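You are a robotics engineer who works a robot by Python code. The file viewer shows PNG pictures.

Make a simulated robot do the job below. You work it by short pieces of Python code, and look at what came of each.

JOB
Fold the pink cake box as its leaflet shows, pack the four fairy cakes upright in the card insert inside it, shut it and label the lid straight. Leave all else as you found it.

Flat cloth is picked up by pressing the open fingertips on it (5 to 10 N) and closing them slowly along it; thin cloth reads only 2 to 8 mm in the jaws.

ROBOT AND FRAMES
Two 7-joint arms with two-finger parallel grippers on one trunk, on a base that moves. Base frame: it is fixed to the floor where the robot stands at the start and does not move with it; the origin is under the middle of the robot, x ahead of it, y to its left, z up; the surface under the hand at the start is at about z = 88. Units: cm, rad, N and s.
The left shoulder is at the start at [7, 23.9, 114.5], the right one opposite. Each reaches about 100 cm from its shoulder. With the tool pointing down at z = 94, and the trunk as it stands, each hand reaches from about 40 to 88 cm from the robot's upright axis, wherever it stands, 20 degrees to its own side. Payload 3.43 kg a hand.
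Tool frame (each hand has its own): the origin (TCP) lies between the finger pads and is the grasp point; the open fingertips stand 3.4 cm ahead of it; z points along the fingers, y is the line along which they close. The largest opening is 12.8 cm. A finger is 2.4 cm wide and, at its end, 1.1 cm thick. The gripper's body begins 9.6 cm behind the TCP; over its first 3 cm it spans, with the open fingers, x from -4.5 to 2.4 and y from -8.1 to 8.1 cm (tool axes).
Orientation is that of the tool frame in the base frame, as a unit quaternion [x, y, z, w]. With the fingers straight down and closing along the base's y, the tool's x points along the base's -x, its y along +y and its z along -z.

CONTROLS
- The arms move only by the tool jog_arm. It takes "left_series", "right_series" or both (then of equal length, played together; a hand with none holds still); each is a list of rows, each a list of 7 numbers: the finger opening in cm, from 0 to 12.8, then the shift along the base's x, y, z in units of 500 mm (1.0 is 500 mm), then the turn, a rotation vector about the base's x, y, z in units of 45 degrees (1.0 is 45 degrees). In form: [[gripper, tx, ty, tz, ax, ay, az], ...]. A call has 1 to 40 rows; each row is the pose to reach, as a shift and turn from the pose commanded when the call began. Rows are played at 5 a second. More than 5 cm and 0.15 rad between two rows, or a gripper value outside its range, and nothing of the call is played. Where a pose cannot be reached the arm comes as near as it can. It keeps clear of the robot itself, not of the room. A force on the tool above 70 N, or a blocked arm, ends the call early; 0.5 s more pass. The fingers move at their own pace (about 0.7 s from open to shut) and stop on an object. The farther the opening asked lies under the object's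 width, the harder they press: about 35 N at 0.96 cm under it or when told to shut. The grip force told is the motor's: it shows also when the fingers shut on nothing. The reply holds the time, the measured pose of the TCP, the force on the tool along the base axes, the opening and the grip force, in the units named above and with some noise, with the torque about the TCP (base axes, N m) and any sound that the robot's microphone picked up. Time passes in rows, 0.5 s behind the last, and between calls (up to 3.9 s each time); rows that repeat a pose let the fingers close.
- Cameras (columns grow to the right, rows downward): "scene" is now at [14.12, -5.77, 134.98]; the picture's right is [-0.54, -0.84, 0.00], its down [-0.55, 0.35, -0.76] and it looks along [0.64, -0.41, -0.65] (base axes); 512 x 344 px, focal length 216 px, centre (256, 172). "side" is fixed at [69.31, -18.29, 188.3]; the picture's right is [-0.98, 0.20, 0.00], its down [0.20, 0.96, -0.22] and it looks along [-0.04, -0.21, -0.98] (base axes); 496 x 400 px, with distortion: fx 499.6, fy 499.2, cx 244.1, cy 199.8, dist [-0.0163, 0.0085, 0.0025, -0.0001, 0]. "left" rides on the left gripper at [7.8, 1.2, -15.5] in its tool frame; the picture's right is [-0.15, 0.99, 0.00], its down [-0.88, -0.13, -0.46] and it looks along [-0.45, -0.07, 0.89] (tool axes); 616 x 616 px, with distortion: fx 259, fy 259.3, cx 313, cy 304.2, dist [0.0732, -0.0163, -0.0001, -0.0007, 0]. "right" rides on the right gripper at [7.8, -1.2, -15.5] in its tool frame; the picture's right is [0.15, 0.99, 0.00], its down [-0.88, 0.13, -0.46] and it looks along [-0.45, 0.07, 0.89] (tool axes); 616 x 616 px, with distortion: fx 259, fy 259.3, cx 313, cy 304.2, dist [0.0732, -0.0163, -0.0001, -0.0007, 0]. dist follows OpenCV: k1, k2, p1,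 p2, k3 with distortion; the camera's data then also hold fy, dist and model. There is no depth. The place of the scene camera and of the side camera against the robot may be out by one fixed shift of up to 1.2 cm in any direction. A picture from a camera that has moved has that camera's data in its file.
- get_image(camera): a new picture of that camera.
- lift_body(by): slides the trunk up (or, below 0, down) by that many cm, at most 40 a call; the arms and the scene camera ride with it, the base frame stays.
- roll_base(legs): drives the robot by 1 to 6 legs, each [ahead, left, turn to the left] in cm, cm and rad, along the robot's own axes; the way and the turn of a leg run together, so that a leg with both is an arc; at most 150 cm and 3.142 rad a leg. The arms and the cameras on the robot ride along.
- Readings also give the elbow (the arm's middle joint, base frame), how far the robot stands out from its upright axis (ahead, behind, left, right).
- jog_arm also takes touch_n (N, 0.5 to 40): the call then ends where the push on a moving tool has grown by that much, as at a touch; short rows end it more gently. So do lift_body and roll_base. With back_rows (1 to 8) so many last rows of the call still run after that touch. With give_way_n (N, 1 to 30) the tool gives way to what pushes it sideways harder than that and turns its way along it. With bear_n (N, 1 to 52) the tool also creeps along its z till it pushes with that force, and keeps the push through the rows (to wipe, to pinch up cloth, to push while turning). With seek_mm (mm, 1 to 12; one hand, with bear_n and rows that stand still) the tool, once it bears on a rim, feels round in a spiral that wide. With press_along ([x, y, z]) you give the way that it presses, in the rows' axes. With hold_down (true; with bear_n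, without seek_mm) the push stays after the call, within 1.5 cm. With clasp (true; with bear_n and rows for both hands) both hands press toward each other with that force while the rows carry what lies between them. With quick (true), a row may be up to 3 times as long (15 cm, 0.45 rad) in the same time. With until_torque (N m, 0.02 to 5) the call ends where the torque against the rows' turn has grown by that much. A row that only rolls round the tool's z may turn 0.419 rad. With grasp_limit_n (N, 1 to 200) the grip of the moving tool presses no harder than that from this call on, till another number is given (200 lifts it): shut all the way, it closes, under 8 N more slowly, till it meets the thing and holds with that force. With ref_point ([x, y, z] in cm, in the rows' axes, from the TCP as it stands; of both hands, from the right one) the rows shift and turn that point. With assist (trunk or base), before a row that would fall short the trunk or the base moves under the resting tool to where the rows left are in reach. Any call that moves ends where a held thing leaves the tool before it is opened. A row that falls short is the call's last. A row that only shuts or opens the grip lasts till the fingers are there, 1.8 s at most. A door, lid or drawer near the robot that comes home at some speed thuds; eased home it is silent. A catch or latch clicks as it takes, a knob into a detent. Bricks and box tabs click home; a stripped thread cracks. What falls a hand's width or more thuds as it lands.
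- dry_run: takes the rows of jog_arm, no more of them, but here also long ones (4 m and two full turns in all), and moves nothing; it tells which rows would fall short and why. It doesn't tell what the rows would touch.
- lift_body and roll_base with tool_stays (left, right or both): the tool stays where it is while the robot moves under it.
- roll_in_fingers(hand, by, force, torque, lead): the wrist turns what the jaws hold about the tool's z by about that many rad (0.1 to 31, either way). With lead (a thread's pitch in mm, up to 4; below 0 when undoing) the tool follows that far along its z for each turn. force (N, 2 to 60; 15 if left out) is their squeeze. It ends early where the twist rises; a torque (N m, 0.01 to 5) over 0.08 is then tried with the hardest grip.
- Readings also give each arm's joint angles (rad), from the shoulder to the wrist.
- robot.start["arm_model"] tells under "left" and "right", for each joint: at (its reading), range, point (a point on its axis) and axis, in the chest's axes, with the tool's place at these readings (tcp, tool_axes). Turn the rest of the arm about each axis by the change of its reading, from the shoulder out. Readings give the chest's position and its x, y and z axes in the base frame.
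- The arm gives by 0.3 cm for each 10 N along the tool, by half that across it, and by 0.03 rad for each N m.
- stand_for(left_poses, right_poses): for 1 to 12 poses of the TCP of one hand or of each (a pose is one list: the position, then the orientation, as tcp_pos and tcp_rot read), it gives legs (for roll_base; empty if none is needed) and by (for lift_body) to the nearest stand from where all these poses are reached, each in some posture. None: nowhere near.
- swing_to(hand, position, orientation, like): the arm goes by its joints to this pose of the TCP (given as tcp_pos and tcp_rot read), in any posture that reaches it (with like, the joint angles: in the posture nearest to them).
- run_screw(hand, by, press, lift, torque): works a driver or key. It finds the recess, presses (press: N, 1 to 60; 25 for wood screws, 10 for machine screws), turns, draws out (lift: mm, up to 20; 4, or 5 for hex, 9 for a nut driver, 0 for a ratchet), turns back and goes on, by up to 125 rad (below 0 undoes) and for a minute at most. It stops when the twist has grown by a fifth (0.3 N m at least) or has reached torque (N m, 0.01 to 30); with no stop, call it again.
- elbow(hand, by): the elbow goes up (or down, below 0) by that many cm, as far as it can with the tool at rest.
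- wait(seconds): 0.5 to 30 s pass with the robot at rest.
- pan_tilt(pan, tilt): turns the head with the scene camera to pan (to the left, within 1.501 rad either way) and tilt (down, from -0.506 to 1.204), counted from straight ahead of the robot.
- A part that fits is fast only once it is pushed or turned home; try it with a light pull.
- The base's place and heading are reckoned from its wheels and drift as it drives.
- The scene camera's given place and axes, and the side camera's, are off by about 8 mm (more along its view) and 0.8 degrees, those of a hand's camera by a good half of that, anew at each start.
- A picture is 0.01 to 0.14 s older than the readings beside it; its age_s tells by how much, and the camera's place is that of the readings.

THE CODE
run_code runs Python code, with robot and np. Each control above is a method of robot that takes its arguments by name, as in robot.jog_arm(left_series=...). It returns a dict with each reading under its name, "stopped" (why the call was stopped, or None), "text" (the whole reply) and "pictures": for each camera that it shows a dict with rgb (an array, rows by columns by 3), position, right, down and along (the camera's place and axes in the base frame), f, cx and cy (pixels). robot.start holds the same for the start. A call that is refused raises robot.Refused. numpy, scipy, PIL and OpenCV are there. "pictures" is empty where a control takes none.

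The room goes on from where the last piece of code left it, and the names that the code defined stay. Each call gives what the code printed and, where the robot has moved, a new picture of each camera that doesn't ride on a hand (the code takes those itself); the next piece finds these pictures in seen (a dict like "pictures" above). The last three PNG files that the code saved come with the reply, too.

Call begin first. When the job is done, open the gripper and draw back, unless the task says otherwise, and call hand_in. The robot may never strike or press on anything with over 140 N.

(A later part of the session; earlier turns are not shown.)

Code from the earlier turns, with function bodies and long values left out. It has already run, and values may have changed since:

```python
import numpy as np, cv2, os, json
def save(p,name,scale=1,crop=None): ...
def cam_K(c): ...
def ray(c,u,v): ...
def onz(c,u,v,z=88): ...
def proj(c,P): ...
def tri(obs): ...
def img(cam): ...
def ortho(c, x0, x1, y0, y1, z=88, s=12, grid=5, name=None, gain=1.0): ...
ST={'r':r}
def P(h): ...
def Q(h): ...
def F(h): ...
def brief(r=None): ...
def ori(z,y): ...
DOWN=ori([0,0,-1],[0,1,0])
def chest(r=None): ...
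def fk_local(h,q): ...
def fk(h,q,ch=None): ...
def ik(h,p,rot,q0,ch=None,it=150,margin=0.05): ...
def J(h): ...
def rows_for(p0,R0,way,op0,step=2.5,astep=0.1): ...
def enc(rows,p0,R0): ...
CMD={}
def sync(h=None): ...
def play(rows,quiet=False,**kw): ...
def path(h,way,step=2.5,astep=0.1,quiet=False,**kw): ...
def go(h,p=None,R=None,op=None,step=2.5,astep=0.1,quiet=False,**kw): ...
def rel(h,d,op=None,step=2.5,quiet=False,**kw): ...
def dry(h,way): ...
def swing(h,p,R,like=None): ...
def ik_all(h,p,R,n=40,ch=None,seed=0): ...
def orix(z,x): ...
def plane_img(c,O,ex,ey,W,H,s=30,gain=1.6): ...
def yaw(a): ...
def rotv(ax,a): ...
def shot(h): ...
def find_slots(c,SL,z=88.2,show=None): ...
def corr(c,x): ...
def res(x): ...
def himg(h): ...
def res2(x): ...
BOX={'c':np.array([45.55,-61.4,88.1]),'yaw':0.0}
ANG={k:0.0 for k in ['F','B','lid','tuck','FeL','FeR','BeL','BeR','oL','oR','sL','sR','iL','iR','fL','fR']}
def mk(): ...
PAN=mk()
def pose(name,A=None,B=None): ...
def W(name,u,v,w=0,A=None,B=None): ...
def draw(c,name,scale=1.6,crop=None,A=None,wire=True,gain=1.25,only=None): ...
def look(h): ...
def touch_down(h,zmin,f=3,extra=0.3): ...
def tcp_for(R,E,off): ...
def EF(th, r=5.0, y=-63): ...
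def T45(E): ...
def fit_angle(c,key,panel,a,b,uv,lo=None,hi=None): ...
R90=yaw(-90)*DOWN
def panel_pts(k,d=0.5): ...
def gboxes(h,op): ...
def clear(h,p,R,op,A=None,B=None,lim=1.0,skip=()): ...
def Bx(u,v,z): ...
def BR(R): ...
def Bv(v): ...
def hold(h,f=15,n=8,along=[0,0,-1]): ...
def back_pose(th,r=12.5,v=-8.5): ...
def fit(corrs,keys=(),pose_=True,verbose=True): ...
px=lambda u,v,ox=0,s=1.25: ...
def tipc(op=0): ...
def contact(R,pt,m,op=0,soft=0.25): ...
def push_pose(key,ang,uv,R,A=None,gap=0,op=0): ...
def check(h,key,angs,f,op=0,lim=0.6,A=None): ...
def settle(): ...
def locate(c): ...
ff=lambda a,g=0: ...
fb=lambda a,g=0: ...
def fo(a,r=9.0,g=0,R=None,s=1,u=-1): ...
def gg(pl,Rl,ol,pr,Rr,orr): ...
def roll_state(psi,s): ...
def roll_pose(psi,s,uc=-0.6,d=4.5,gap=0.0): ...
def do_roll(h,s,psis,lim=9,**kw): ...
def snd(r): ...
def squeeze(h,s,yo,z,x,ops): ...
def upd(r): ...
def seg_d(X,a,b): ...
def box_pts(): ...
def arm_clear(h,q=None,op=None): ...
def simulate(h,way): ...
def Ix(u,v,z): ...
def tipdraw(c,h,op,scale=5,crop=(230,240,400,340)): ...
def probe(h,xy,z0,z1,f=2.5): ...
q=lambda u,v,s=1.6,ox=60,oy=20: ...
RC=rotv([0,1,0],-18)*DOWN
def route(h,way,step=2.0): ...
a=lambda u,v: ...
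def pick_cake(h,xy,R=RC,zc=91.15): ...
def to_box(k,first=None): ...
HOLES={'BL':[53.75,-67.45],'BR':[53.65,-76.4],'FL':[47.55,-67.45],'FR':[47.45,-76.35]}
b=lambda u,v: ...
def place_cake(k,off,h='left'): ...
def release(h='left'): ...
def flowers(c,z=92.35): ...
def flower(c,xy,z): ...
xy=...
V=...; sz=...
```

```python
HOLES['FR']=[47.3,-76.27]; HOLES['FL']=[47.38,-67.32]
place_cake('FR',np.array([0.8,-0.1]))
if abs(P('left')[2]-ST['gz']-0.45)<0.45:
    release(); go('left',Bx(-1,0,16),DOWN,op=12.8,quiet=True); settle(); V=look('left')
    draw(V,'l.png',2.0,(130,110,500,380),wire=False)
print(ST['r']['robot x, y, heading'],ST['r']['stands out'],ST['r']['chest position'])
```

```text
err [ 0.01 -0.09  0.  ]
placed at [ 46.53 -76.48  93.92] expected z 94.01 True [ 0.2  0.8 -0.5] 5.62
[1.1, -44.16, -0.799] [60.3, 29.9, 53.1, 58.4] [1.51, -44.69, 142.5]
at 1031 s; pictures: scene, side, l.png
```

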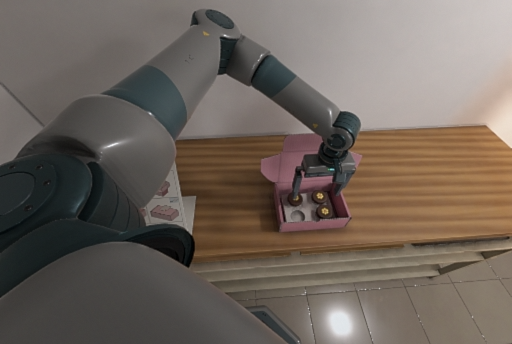

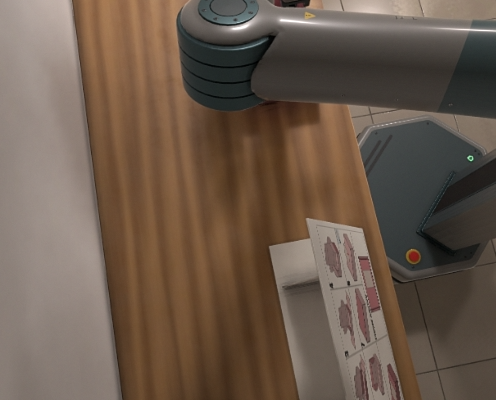

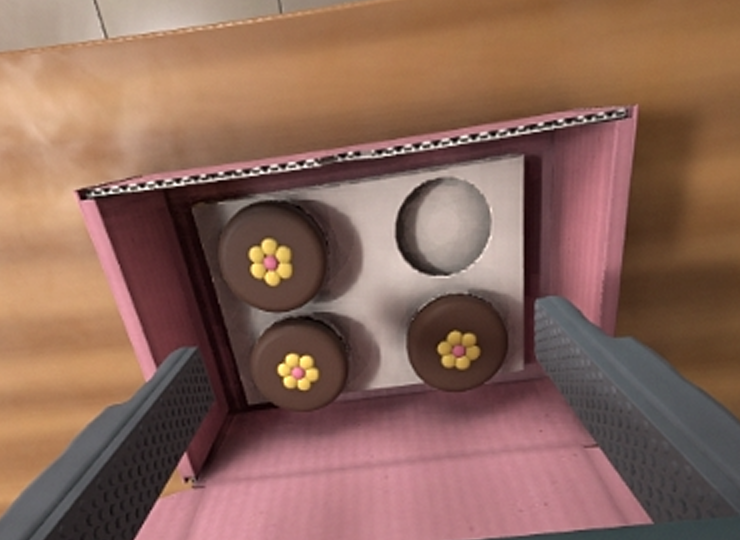

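```python
R4=yaw(55)*RC
p4=np.array([47.5,27,91.15])-R4.apply([0,0,2.35])
way=[([47,-66,108],None),([52,-46,122],None),([56,-25,126],yaw(30)*DOWN),([50,0,126],yaw(55)*DOWN),([44,20,120],R4),([45,24,104],R4),(p4,R4)]
for i in range(3,8): simulate('left',way[:i])
print(dry('left',way))
```

```text
sim {'leaf': 16.2, 'box': 6.8, 'leaf_g': 6.7, 'wallL': 24.8, 'wallB': 19.8} err 0.012 q [ 2.15  1.94 -1.7   2.42 -1.39  2.   -1.3 ] elb [ 45.   4. 135.]
sim {'leaf': 16.2, 'box': 6.8, 'leaf_g': 6.7, 'wallL': 18.6, 'wallB': 19.8} err 0.012 q [ 1.81  2.51 -1.32  2.16 -1.52  2.   -1.75] elb [ 21.  10. 136.]
sim {'leaf': 16.2, 'box': 6.8, 'leaf_g': 3.9, 'wallL': 10.5, 'wallB': 19.8} err 0.252 q [ 2.08  2.56 -1.27  1.69 -2.19  2.   -2.54] elb [ 21.   7. 127.]
sim {'leaf': 10.2, 'box': 6.8, 'leaf_g': 3.9, 'wallL': 5.9, 'wallB': 19.8} err 0.255 q [ 2.6   2.56 -1.22  1.47 -2.8   1.97 -2.99] elb [ 29.  -1. 114.]
sim {'leaf': 7.2, 'box': 6.8, 'leaf_g': 3.9, 'wallL': 2.1, 'wallB': 19.8} err 0.255 q [ 2.53  2.56 -1.41  1.07 -2.67  1.54 -2.99] elb [ 28.   0. 115.]
left hand would fall short: row 5, 6, 7 (row 5: joint 2, 6 at its end (1 is at the shoulder); short by 18.0 cm and 0.279 rad; another posture of the arm reaches the last pose; with assist the robot looks for a place from which the rows are in reach)
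at 1031 s; pictures: scene, side
```

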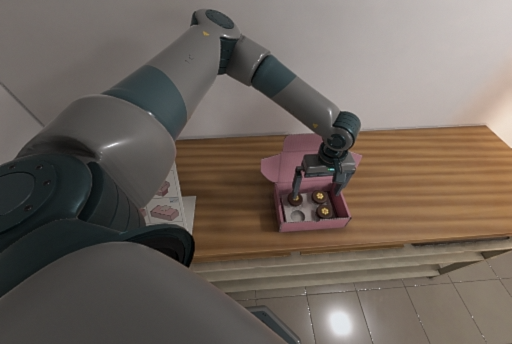

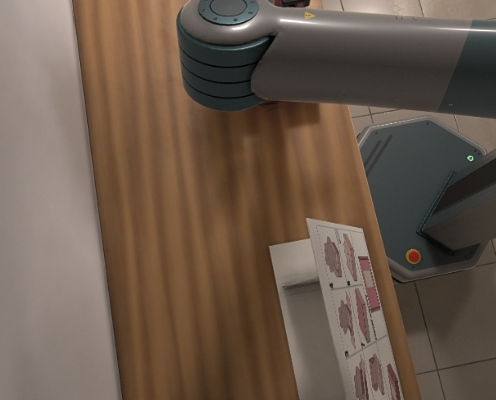

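```python
route('left',[([46,-70,110],None),([46,-70,127],None,7.4)])
upd(robot.roll_base(legs=[[0,0,0.799]])); sync(); print(ST['r']['robot x, y, heading'],ST['r']['stopped'])
way=[([36,-105,126],R90)]; print(dry('right',way)); path('right',way)
way=[([50,0,127],yaw(55)*DOWN),([44,18,120],R4),([45,24,104],R4),(p4,R4)]
for i in range(1,5): simulate('left',way[:i])
print(dry('left',way))
```

```text
[1.11, -44.45, 0.011] None
every row is in reach
t 1042.3 stopped: None
  left p [ 50.92 -29.76 126.98] z [ 0.  0. -1.] y [-0.72  0.69 -0.  ] F [ 0.2 -0.1  0.4] op 7.34 g 0.1 elb [ 42.   3. 154.] q [ 1.94  0.63 -1.78  2.1  -1.31  1.43 -0.93]
  right p [  36.07 -105.01  126.19] z [ 0.  0. -1.] y [ 1. -0.  0.] F [-0.5 -0.2  0. ] op 5.94 g 0.1 elb [   3. -111.  143.] q [ 1.49  1.78 -1.27  2.04 -1.45  1.75 -1.3 ]
  ! right joints allow a turn about the tool's z of: [4.189, -1.571]
sim {'leaf': 23.5, 'box': 40.4, 'leaf_g': 9.2, 'wallL': 8.8, 'wallB': 35.3} err 0.0 q [ 2.01  1.25 -1.86  1.99 -1.39  1.63 -1.46] elb [ 23.  20. 148.]
sim {'leaf': 20.6, 'box': 40.4, 'leaf_g': 7.8, 'wallL': 5.7, 'wallB': 35.3} err 0.0 q [ 1.98  1.64 -1.94  2.07 -1.88  1.56 -1.77] elb [  8.  23. 141.]
sim {'leaf': 11.2, 'box': 40.4, 'leaf_g': 6.4, 'wallL': 5.7, 'wallB': 35.3} err 0.0 q [ 1.77  1.57 -2.2   1.81 -2.02  1.07 -1.77] elb [ 10.  23. 140.]
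sim {'leaf': 6.7, 'box': 40.4, 'leaf_g': 3.0, 'wallL': 5.7, 'wallB': 35.3} err 0.0 q [ 1.56  1.36 -2.34  1.55 -2.    0.71 -1.68] elb [ 19.  21. 139.]
every row is in reach
at 1042 s; pictures: scene, side
```

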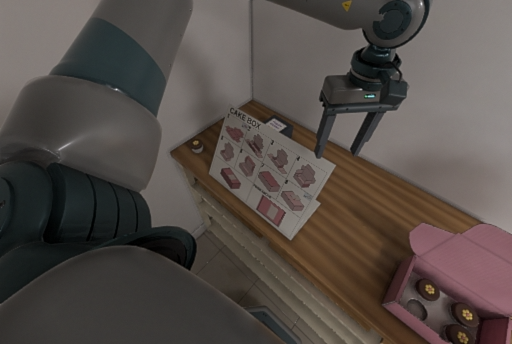

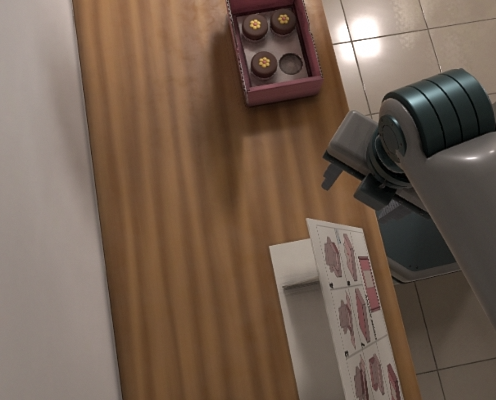

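```python
for w in [([50,-15,127],yaw(50)*DOWN),([50,0,127],yaw(55)*DOWN),([46,10,123],yaw(55)*rotv([0,1,0],-10)*DOWN),([44,18,120],R4),([44.5,23,110],R4)]:
    r=path('left',[w],step=1.8,quiet=True); c=arm_clear('left'); print(P('left'),r['left_elbow'],c)
    if r['stopped'] or c['wallL']<3.5: break
settle(); V=look('left'); o=ortho(V,34,62,6,42,z=88,s=17,grid=2,gain=1.7)
save(np.hstack([draw(V,None,1.19,(0,0,616,400),wire=False,gain=1.6),o]),'o.png'); print(flower(V,[47.5,27],92.25))
```

```text
[ 49.95 -15.05 127.11] [31.95, 13.92, 151.78] {'leaf': 24.0, 'box': 49.0, 'leaf_g': 9.7, 'wallL': 14.4, 'wallB': 36.6}
[ 50.11   0.03 126.95] [22.6, 19.63, 147.61] {'leaf': 23.9, 'box': 60.9, 'leaf_g': 9.5, 'wallL': 8.6, 'wallB': 36.3}
[ 46.05  10.03 122.85] [13.54, 22.42, 143.68] {'leaf': 22.1, 'box': 63.5, 'leaf_g': 8.5, 'wallL': 5.9, 'wallB': 42.7}
[ 44.12  17.89 120.01] [7.8, 22.8, 141.3] {'leaf': 20.8, 'box': 63.5, 'leaf_g': 9.2, 'wallL': 5.5, 'wallB': 46.5}
[ 44.52  22.97 110.  ] [7.7, 22.57, 140.53] {'leaf': 14.5, 'box': 63.2, 'leaf_g': 7.9, 'wallL': 5.6, 'wallB': 46.1}
(array([48.24, 26.94]), (np.float64(2.16), np.float64(2.32)))
at 1053 s; pictures: scene, side, o.png
```

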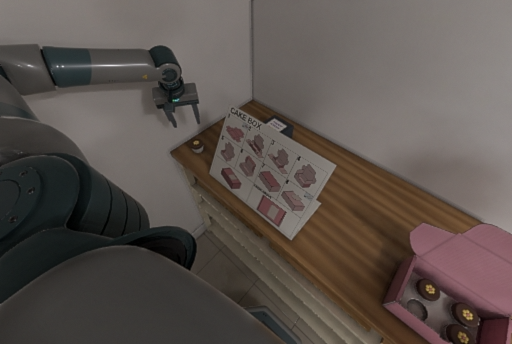

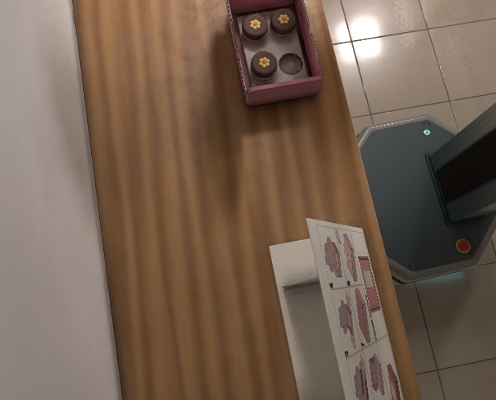

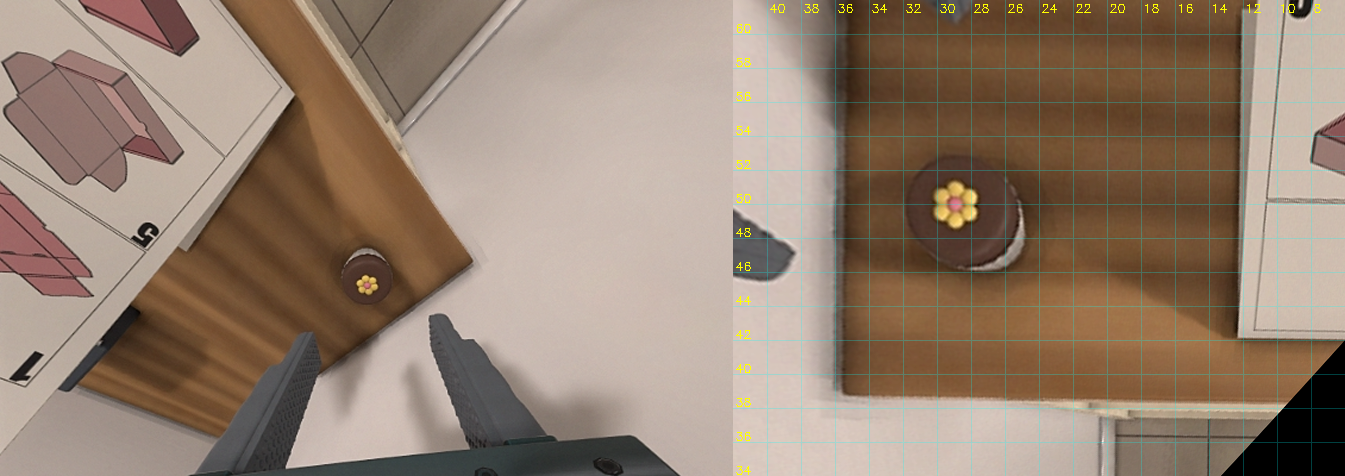

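```python
p4=np.array([48.24,26.94,91.15])-R4.apply([0,0,2.35])
route('left',[(p4+[0,0,5.5],R4,7.4)],step=1.2); settle(); V=look('left'); xy,sz=flower(V,[48.24,26.94],92.25); print(xy,sz,arm_clear('left'))
ok=pick_cake('left',xy,R=R4); print(arm_clear('left'))
V=look('left'); draw(V,'l.png',2.0,(180,170,460,400),wire=False,gain=1.6)
```

```text
[48.22 26.96] (np.float64(2.16), np.float64(2.4)) {'leaf': 8.5, 'box': 63.2, 'leaf_g': 4.3, 'wallL': 6.2, 'wallB': 42.7}
down [47.84 26.54 93.3 ] [47.803 26.365 93.385] None
grip 5.62 6.7 [0.  0.1 0.6]
up 5.62 6.1 [ 0.   0.3 -0.5]
{'leaf': 7.8, 'box': 63.4, 'leaf_g': 3.9, 'wallL': 6.5, 'wallB': 42.8}
at 1069 s; pictures: scene, side, l.png
```

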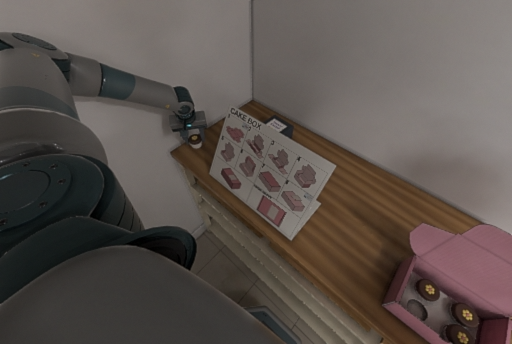

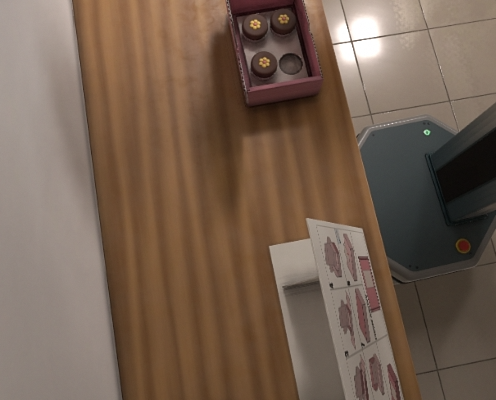

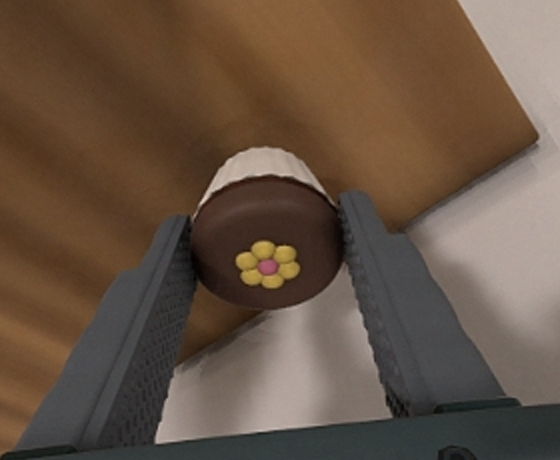

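```python
way=[([46.5,25,104],R4),([46,22,114],R4),([47,16,123],R4),([53,0,125],yaw(45)*RC),([55,-20,125],yaw(25)*RC),([53,-40,124],RC),([48,-55,116],RC),([46.6,-67.3,106],RC),([46.6,-67.3,98],RC)]
simulate('left',way); t=dry('left',way); print(t)
if 'every' in t:
    route('left',way,step=1.6); settle(); print(P('left'),ST['r']['left_opening'],arm_clear('left'))
    V=look('left'); zf=P('left')[2]-(ST['gz']-88); fl,sz=flower(V,P('left')[:2]+[0.8,0],zf+4.25); off=fl-P('left')[:2]; print('off',off,sz)
    for k in ('FR','BL','BR'): print(k,HOLES[k],flower(V,HOLES[k],92.75))
    o=ortho(V,42,62,-84,-60,z=90.15,s=26,grid=2,gain=1.4)
    save(np.hstack([draw(V,None,2.0,(120,150,440,410),wire=False),o]),'o.png')
```

```text
sim {'leaf': 8.7, 'box': 12.2, 'leaf_g': 4.3, 'wallL': 5.5, 'wallB': 35.7} err 0.0 q [ 1.35 -0.33 -1.97  1.49 -2.07  1.35 -1.17] elb [ 46. -36. 132.]
every row is in reach
[ 46.31 -67.26  97.9 ] 5.62 {'leaf': 12.8, 'box': 12.5, 'leaf_g': 29.3, 'wallL': 49.0, 'wallB': 39.6}
off [ 0.66 -0.12] (np.float64(2.12), np.float64(2.4))
FR [47.3, -76.27] (array([ 47.38, -76.47]), (np.float64(2.12), np.float64(2.36)))
BL [53.75, -67.45] (array([ 51.95, -67.77]), (np.float64(2.68), np.float64(1.4)))
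BR [53.65, -76.4] (array([ 53.25, -77.26]), (np.float64(0.48), np.float64(0.6)))
at 1092 s; pictures: scene, side, o.png
```

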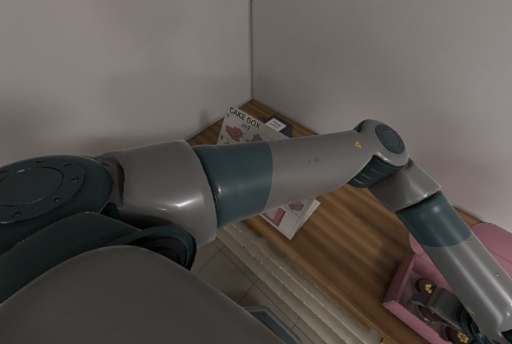

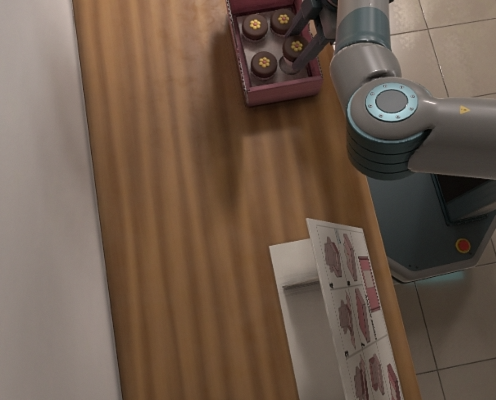

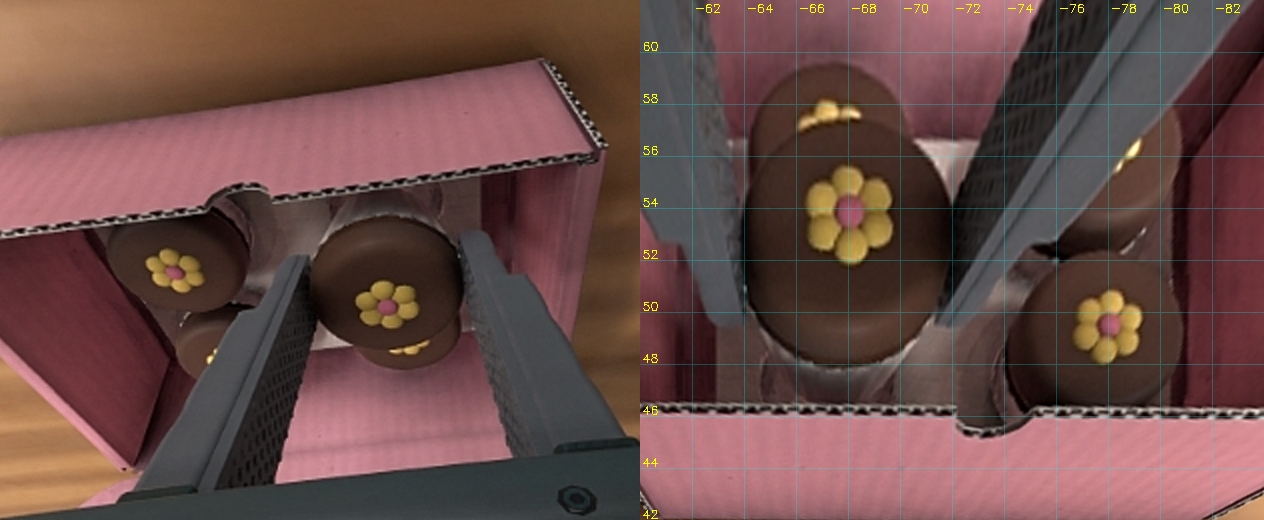

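```python
HOLES['FL']=[47.4,-67.25]
place_cake('FL',np.array([0.64,-0.08]))
if abs(P('left')[2]-ST['gz']-0.45)<0.45:
    release(); go('left',Bx(-1,2,17),DOWN,op=12.8,quiet=True); settle(); V=look('left'); print(arm_clear('left'))
    for k in HOLES: print(k,HOLES[k],flower(V,HOLES[k],92.75))
    draw(V,'l.png',2.0,(110,110,500,380),wire=False)
```

```text
err [-0.16 -0.21  0.  ]
placed at [ 46.92 -67.34  93.81] expected z 93.9 True [-0.5  0.1  1.2] 5.62
{'leaf': 15.1, 'box': 5.7, 'leaf_g': 31.0, 'wallL': 49.0, 'wallB': 36.8}
BL [53.75, -67.45] (array([ 53.57, -67.11]), (np.float64(2.16), np.float64(2.24)))
BR [53.65, -76.4] (array([ 53.59, -76.22]), (np.float64(2.24), np.float64(2.32)))
FL [47.4, -67.25] (array([ 47.54, -67.29]), (np.float64(2.12), np.float64(2.32)))
FR [47.3, -76.27] (array([ 47.32, -76.31]), (np.float64(2.12), np.float64(2.32)))
at 1105 s; pictures: scene, side, l.png
```

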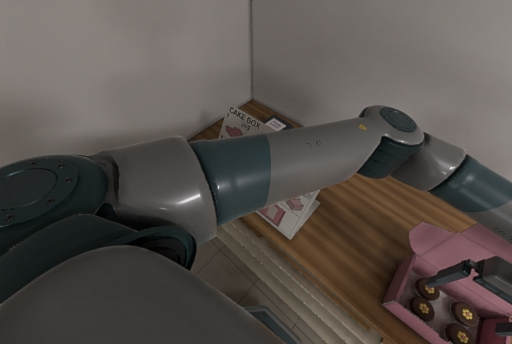

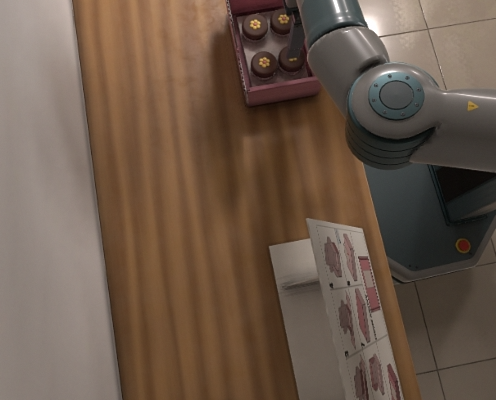

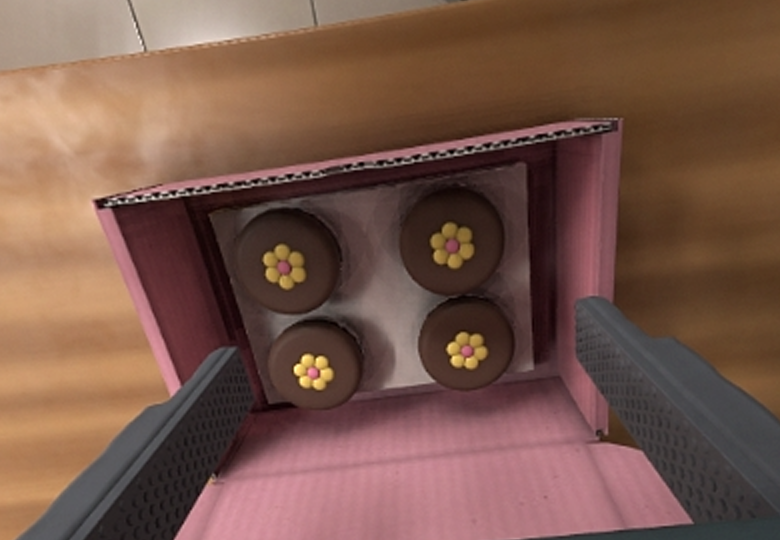

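```python
route('left',[([45,-66,112],None),([46,-48,128],None,4)])
upd(robot.roll_base(legs=[[-4.5,-50,0]])); upd(robot.pan_tilt(pan=0,tilt=0.85)); sync(); print(ST['r']['robot x, y, heading'],ST['r']['stopped'])
way=[([42,-50,126],None)]; print(dry('left',way)); route('left',way)
upd(robot.lift_body(by=-5)); sync()
way=[([40,-125,120],R90),([42.7,-85,114],R90,2.2),([42.7,-76,106],R90)]; print(dry('right',way)); route('right',way); settle(); brief()
R=look('right'); draw(R,'r.png',1.6,(100,0,616,400),only=['base','F','oL','oR','lid','tuck','fL','fR'])
```

```text
[-2.51, -94.91, 0.009] None
every row is in reach
every row is in reach
t 1136.1 stopped: None
  left p [ 42.14 -49.61 121.06] z [ 0.   -0.01 -1.  ] y [ 0.    1.   -0.01] F [ 0.8 -0.1  0.6] op 4.02 g 0.1 elb [ 16. -29. 138.] q [ 1.54  1.36 -1.3   2.12 -1.45  1.77 -2.38]
  right p [ 42.8  -76.06 105.98] z [ 0. -0. -1.] y [ 1. -0.  0.] F [ 0.1 -0.2 -0.4] op 2.14 g 0.0 elb [  46. -110.  130.] q [ 1.41 -0.11 -1.6   1.66 -1.74  1.57  0.22]
at 1137 s; pictures: scene, side, r.png
```

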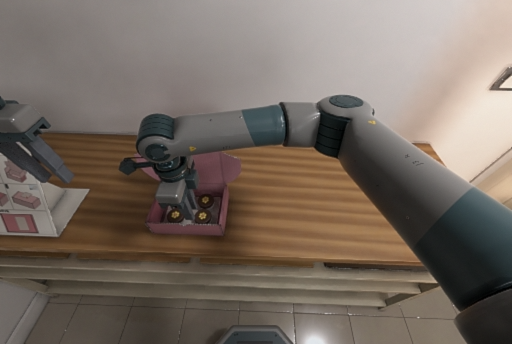

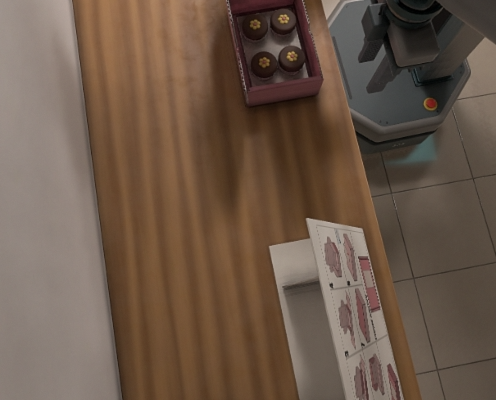

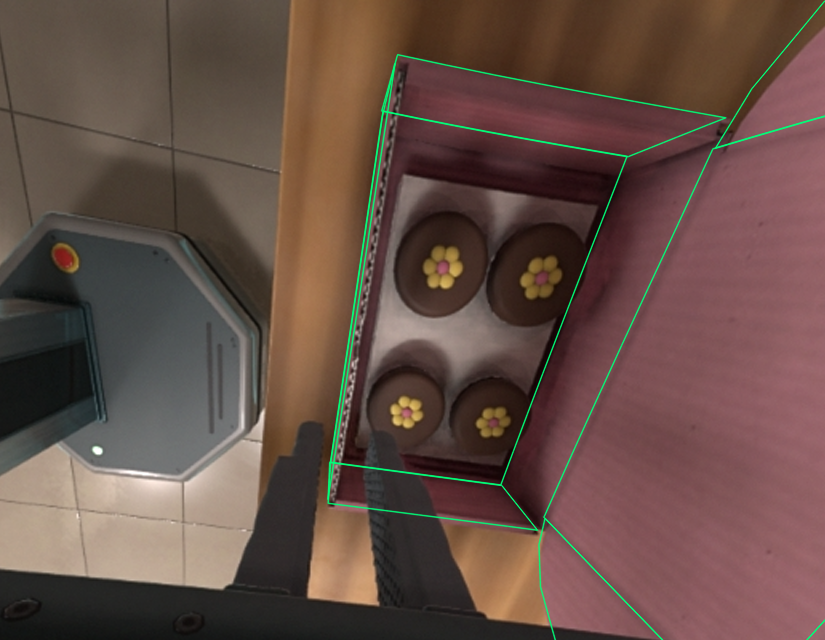

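```python
BOX['c']=BOX['c']+[0.12,0,0]
pg=Bx(-7.75,0,6.4); Rg=BR(R90)
go('right',pg+[0,0,6],Rg,quiet=True); r=go('right',pg,step=0.6,touch_n=3,quiet=True); print(r['stopped'],P('right'))
if not r['stopped']:
    path('right',[(None,None,0)]*5,quiet=True,grasp_limit_n=200); print(ST['r']['right_opening'],ST['r']['right_grasp_force'],F('right'))
    c0=BOX['c'].copy(); y0=BOX['yaw']; c1=np.array([54,-98,88.15]); way=[]
    for s in np.linspace(0,1,31)[1:]:
        t=np.clip((s-0.3)/0.7,0,1); BOX['c']=c0+(c1-c0)*s; BOX['yaw']=y0+(90-y0)*t
        way.append((Bx(-7.75,0,6.45),BR(R90)))
    t=dry('right',way); print(t)
    if 'every' in t:
        path('right',way,step=0.7,astep=0.03,quiet=True); rel('right',[0,0,-0.05],quiet=True); brief()
        path('right',[(None,None,2.2)]*4,quiet=True); rel('right',[0,0,9],step=1,quiet=True); rel('right',[0,-4,4],quiet=True); settle()
    R=look('right'); draw(R,'r.png',1.6,(0,100,616,430),only=['base','F','oL','oR','lid','tuck','fL','fR'])
```

```text
None [ 42.6  -71.84  94.32]
0.27 35.3 [ 0.3 -0.8  0.5]
every row is in reach
t 1159.5 stopped: None
  left p [ 42.14 -49.63 121.07] z [ 0.   -0.01 -1.  ] y [ 0.    1.   -0.01] F [-0.2  0.1 -0.4] op 4.02 g 0.1 elb [ 15. -29. 138.] q [ 1.53  1.36 -1.3   2.12 -1.45  1.77 -2.39]
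  right p [  53.69 -105.84   94.45] z [-0. -0. -1.] y [-0.01  1.   -0.  ] F [ 0.5 -0.6  0.3] op 0.27 g 35.5 elb [  44. -136.  131.] q [ 1.44  0.49 -1.92  1.77 -1.78  1.2  -1.79]
  ! right joints allow a turn about the tool's z of: [4.887, -1.222]
at 1165 s; pictures: scene, side, r.png
```

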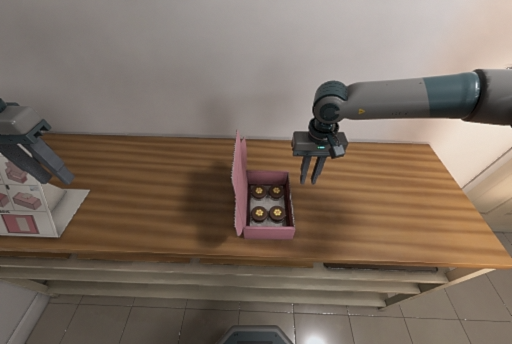

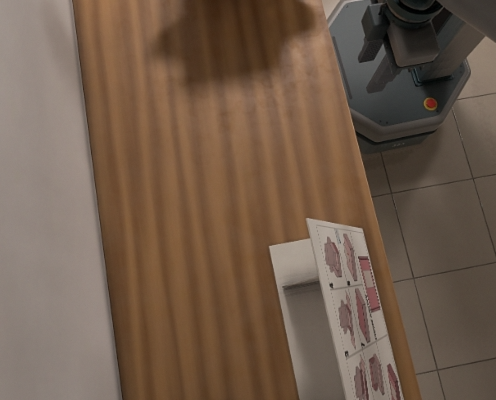

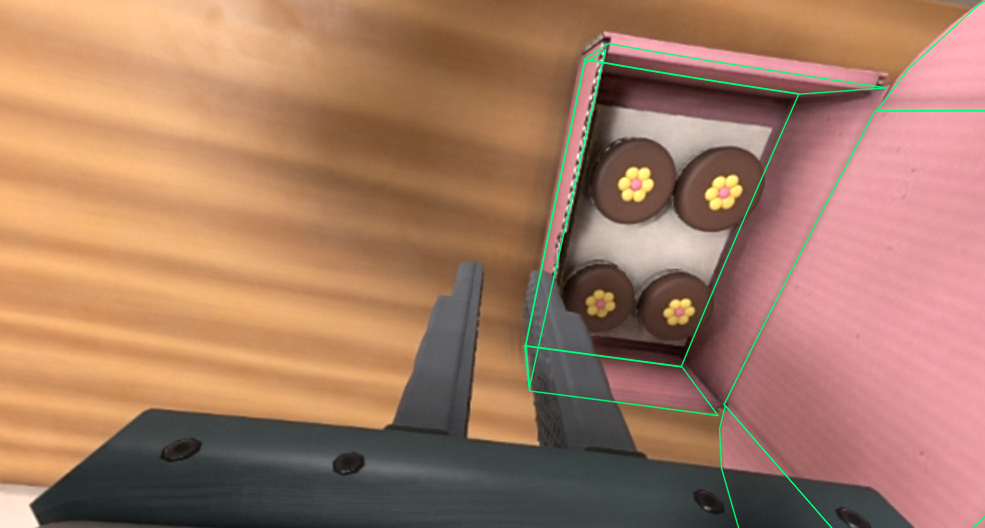

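```python
RV=orix([0,.62,-.78],[0,1,0])
route('right',[([54,-112,106],R90,12.8),([54,-116,106],RV)])
route('left',[([40,-70,122],DOWN,12.8),([36,-86,120],rotv([0,1,0],-15)*DOWN)]); settle()
R=look('right'); L=look('left'); brief()
ON=['base','F','oL','oR','lid','tuck','fL','fR']
save(np.hstack([draw(R,None,1.6,(60,0,560,400),only=ON),draw(L,None,1.6,(60,50,560,450),only=ON)]),'r.png')
```

```text
t 1179.5 stopped: None
  left p [ 36.84 -84.75 120.3 ] z [ 0.23  0.   -0.97] y [-0.  1.  0.] F [-0.5  0.3  0.4] op 12.77 g 0.2 elb [ 43. -53. 141.] q [ 1.66  0.49 -1.42  2.52 -1.57  1.72 -1.13]
  right p [  53.9  -116.45  105.89] z [ 0.01  0.62 -0.78] y [ 1. -0.  0.] F [-0.1 -0.7 -0.6] op 12.81 g 0.0 elb [  29. -153.  132.] q [ 1.37  1.03 -1.64  1.85 -1.2   0.9  -0.96]
at 1179 s; pictures: scene, side, r.png
```

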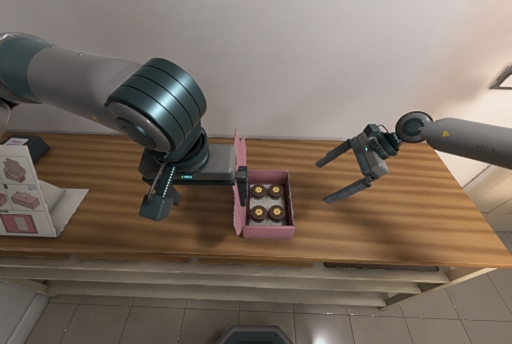

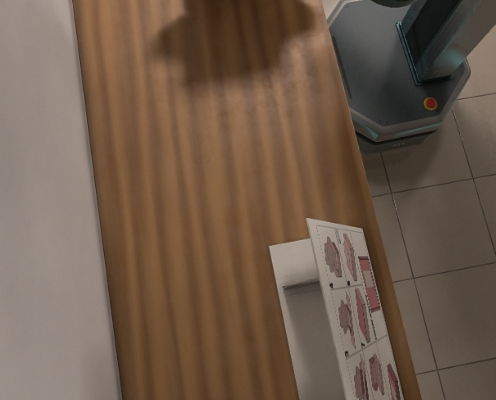

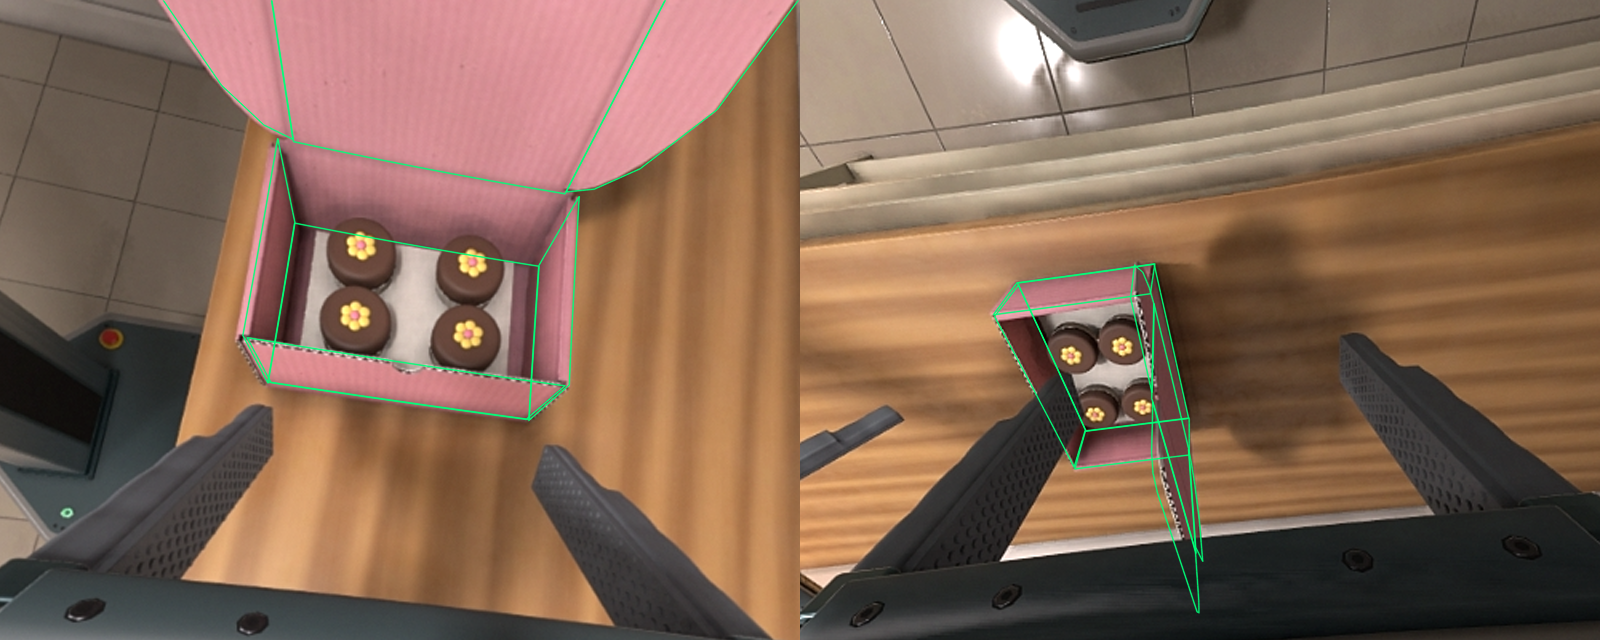

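```python
BOX['c'][0]=53.85; ANG['lid']=-2
def flap_pose(n,a,A=None):
    s=1 if n=='L' else -1; A=dict(A or ANG); A['f'+n]=a; Rk,t=pose('f'+n,A)
    return W('f'+n,26.9,s*14.3,0,A),orix(-Rk[:,0],s*Rk[:,1])
pgR=Bx(-7.75,0,6.6); RgR=BR(R90)
print(clear('right',pgR,RgR,2.2,lim=0.7))
for n in 'LR':
    for a in (0,50,108):
        p,R_=flap_pose(n,a); print(n,a,p,clear('left',p,R_,0.3 if a else 3,dict(ANG,**{'f'+n:a}),lim=0.8,skip=('f'+n,)),gg(p,R_,0.3,pgR,RgR,0.3))
p,R_=flap_pose('L',0)
print(dry('left',[(p+[0,0,13],R_,3),(p,R_)]+[flap_pose('L',a) for a in (30,60,90,108,75)]))
print(dry('right',[([54,-112,106],R90),(pgR+[0,-3,11],RgR,2.2),(pgR,RgR)]))
```

```text
[]
L 0 [ 39.55  -89.363 107.305] [('body', 'tuck', 0.13)] (6.2, 'rightwrist', 'body')
L 50 [ 40.925 -92.307 107.485] [('body', 'tuck', -0.03)] (3.8, 'rightwrist', 'body')
L 108 [ 44.59  -93.018 107.529] [('body', 'tuck', -0.45)] (-0.1, 'leftcam', 'wrist')
R 0 [ 68.15  -89.363 107.305] [('body', 'tuck', 0.13)] (6.2, 'rightwrist', 'body')
R 50 [ 66.775 -92.307 107.485] [('body', 'tuck', -0.03)] (3.8, 'rightwrist', 'body')
R 108 [ 63.11  -93.018 107.529] [('body', 'tuck', -0.45)] (-0.7, 'rightwrist', 'cam')
every row is in reach
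every row is in reach
at 1179 s; pictures: scene, side
```

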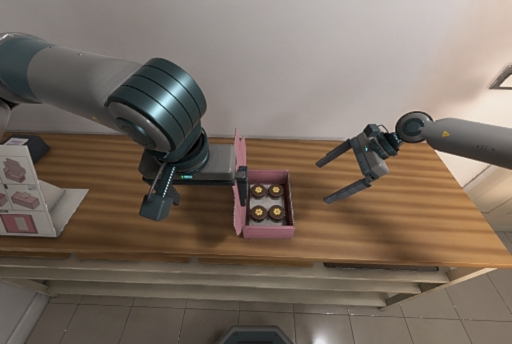

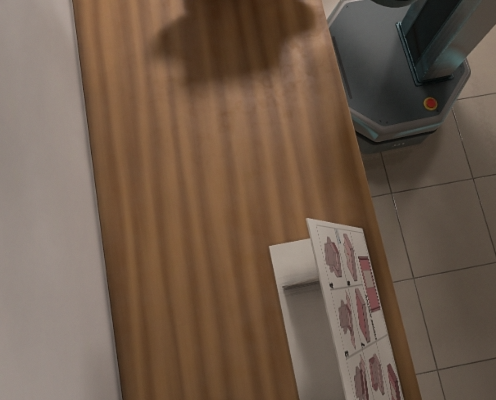

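```python
def flap_pose(n,a,A=None):
    s=1 if n=='L' else -1; A=dict(A or ANG); A['f'+n]=a; Rk,t=pose('f'+n,A)
    return W('f'+n,28.3,s*14.2,0,A),orix(-Rk[:,0],s*Rk[:,1])
RgR=BR(orix([np.sin(.56),0,-np.cos(.56)],[1,0,0])); pgR=tcp_for(RgR,Bx(-2.4,-11.25,3.4),[0,0,3.4])
print(clear('right',pgR,RgR,2.4,lim=0.7))
for n in 'LR':
    for a in (0,50,108):
        p,R_=flap_pose(n,a); print(n,a,clear('left',p,R_,0.3 if a else 3,dict(ANG,**{'f'+n:a}),lim=0.8,skip=('f'+n,)),gg(p,R_,0.3,pgR,RgR,0.3),clear('right',pgR,RgR,0.9,dict(ANG,**{'f'+n:a}),lim=1.5,skip=[k for k in PAN if k!='f'+n]))
route('right',[(pgR-RgR.apply([0,0,3])+[0,0,8],RgR,2.6),(pgR+[0,0,5],RgR)]); settle()
p,R_=flap_pose('L',0); route('left',[(p+[-1,0,11],R_,3),(p+[0,0,4.5],R_)]); settle()
R=look('right'); L=look('left')
save(np.hstack([draw(R,None,1.6,(60,50,560,400),only=ON+['iR']),draw(L,None,1.6,(60,50,560,400),only=ON)]),'r.png')
```

```text
[('tip-', 'sR', 0.65), ('fin-', 'sR', 0.65), ('tip-', 'iR', 0.65), ('fin-', 'iR', 0.65)]
L 0 [] (18.8, 'leftbody', 'cam') []
L 50 [] (15.3, 'rightcam', 'body') []
L 108 [] (14.0, 'leftbody', 'cam') []
R 0 [] (7.3, 'leftbody', 'cam') []
R 50 [] (5.8, 'leftbody', 'cam') []
R 108 [] (6.6, 'rightcam', 'fin-') []
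at 1189 s; pictures: scene, side, r.png
```

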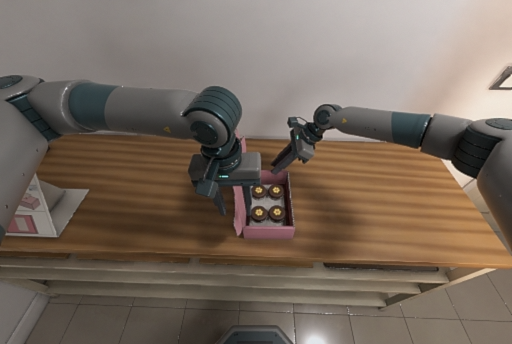

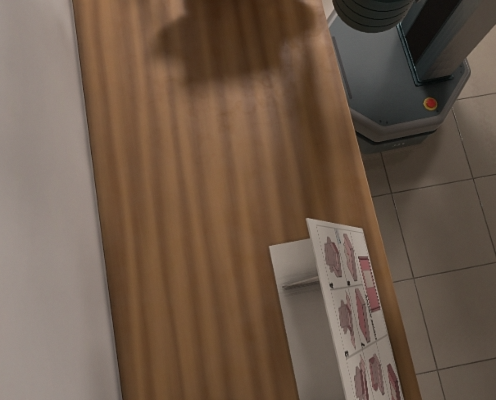

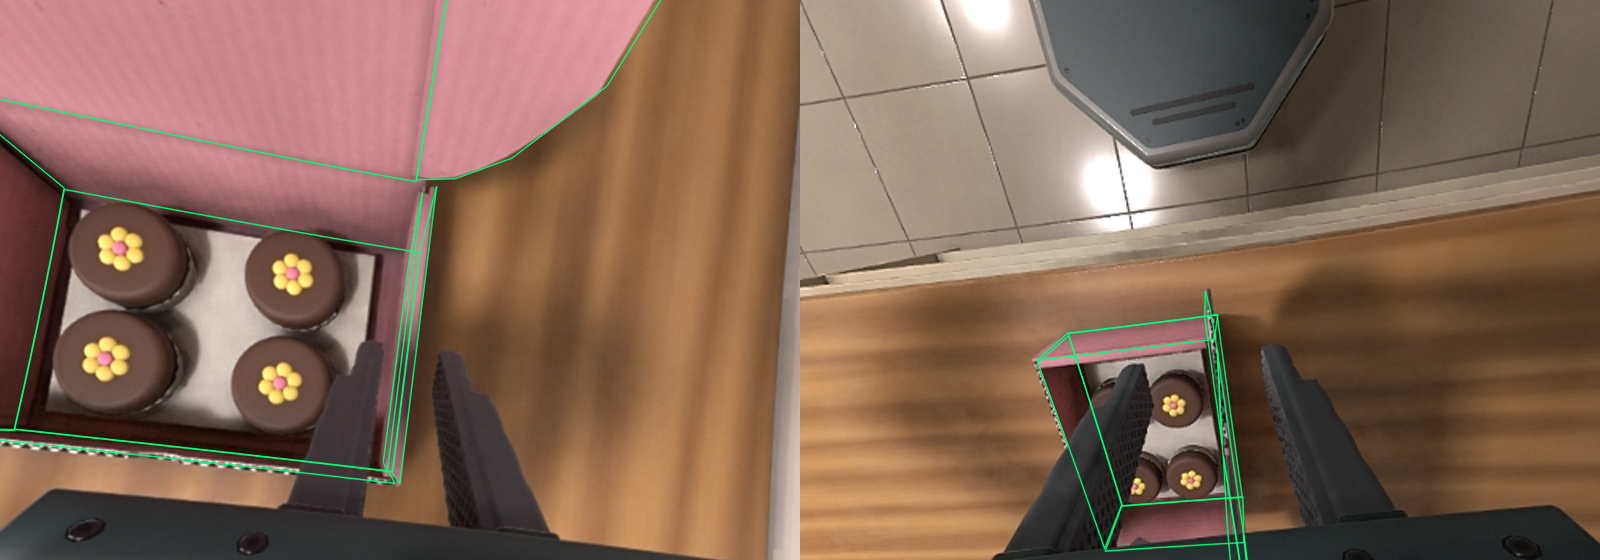

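```python
r=go('right',pgR,step=0.6,touch_n=3,quiet=True); print(r['stopped'],P('right'))
path('right',[(None,None,0)]*5,quiet=True,grasp_limit_n=25); print(ST['r']['right_opening'],ST['r']['right_grasp_force'],F('right'))
def fold_flap(n,top=108):
    p,R_=flap_pose(n,0)
    path('left',[(None,None,3)]*4,quiet=True,grasp_limit_n=20)
    r=go('left',p,R_,step=0.6,touch_n=3,quiet=True); print(r['stopped'],P('left'),r['left_opening'])
    if r['stopped']: return
    path('left',[(None,None,0)]*6,quiet=True); print(ST['r']['left_opening'],ST['r']['left_grasp_force'],F('left'),F('right'))
    for seg in ((10,20,30),(40,50,60),(70,80,90),(100,top)):
        r=path('left',[flap_pose(n,a) for a in seg],step=0.4,astep=0.06,quiet=True); print(seg[-1],F('left'),r['left_moment'],F('right'),r['left_opening'])
        if np.linalg.norm(F('left'))>12: return
    upd(robot.wait(seconds=0.7)); ANG['f'+n]=top; ST['img']=draw(look('right'),None,1.25,(0,0,616,400),only=ON)
    path('left',[flap_pose(n,a) for a in (100,90,80,76)],step=0.4,astep=0.06,quiet=True)
    path('left',[(None,None,2.4)]*4,quiet=True); ANG['f'+n]=75
    rel('left',[0,0,6],step=1,quiet=True); return True
fold_flap('L')
L=look('left'); save(np.hstack([ST['img'],draw(L,None,2.0,(130,180,480,430),only=ON)]),'r.png')
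```

```text
None [  65.02 -102.07   94.18]
0.89 23.1 [-0.7  1.2  1.1]
None [ 39.79 -89.6  108.8 ] 2.9
0.2 21.5 [-1.6  1.1  0.5] [ 1.  -0.6  0.8]
30 [-1.1  2.  -0.2] [0.21, 0.08, -0.08] [-0.1  0.  -0.2] 0.2
60 [-1.9  1.2 -0.8] [0.12, 0.1, -0.04] [ 2.5 -0.5  0.5] 0.2
90 [-2.6  2.1 -0.4] [0.23, 0.22, -0.04] [ 2.2 -2.7  0.4] 0.2
108 [-3.3  1.9  1.4] [0.24, 0.13, 0.01] [ 3.6 -1.6 -0.4] 0.2
at 1216 s; pictures: scene, side, r.png
```

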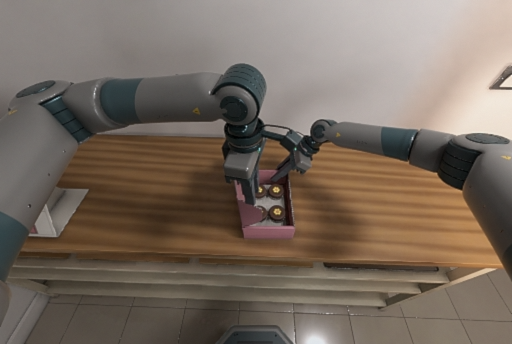

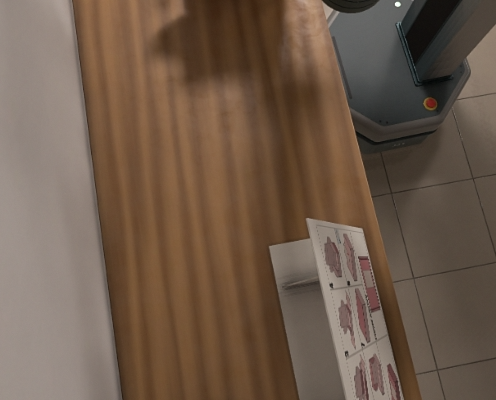

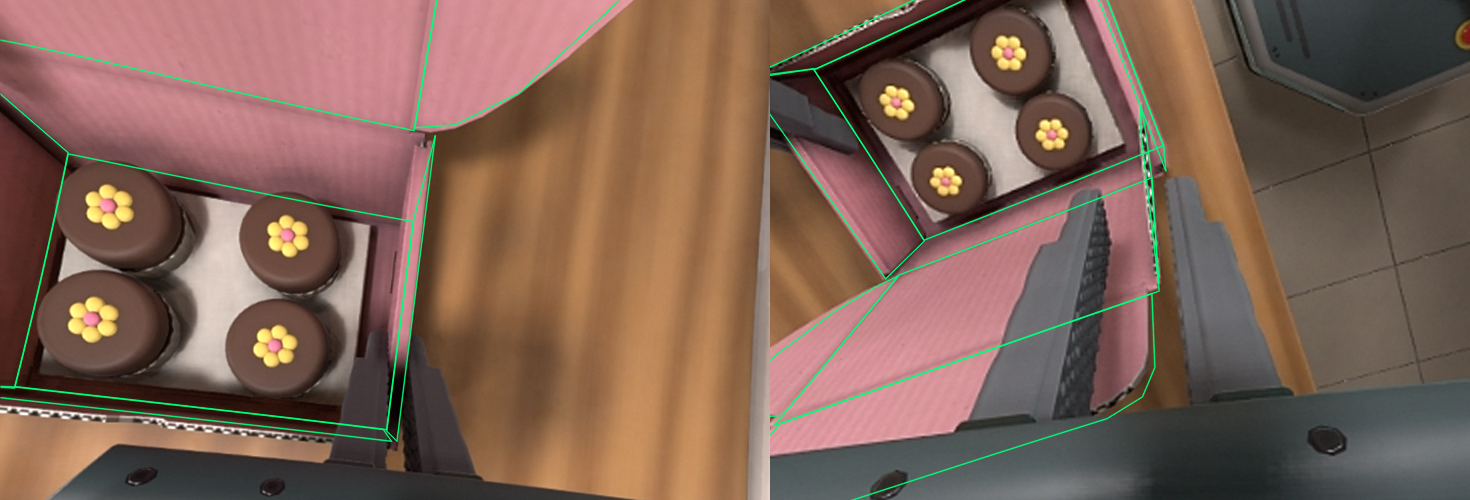

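```python
p,R_=flap_pose('R',0)
way=[(CMD['left'][0]*[1,1,0]+[0,0,123],None),([56,-88,123],yaw(125)*DOWN),(p*[1,1,0]+[0.5,0,123],R_,3),(p+[0,0,4.5],R_)]
t=dry('left',way+[flap_pose('R',a) for a in (0,50,108)]); print(t)
if 'every' in t:
    route('left',way); upd(robot.wait(seconds=0.5)); sync('left'); brief()
    L=look('left'); draw(L,'l.png',2.0,(150,150,480,430),only=ON)
```

```text
every row is in reach
t 1224.3 stopped: None
  left p [ 68.21 -89.53 113.14] z [ 0.   -0.06 -1.  ] y [ 0.   -1.    0.06] F [-0.4 -0.6  0.2] op 2.99 g 0.1 elb [ 46. -62. 136.] q [ 1.5   0.27 -1.48  1.27 -1.63  1.57  0.98]
  right p [  65.12 -102.06   94.03] z [-0.    0.54 -0.84] y [ 1.  0. -0.] F [ 0.4 -0.4  1. ] op 0.89 g 23.2 elb [  41. -137.  126.] q [ 1.26  0.52 -1.68  1.32 -1.3   0.86 -0.96]
at 1225 s; pictures: scene, side, l.png
```

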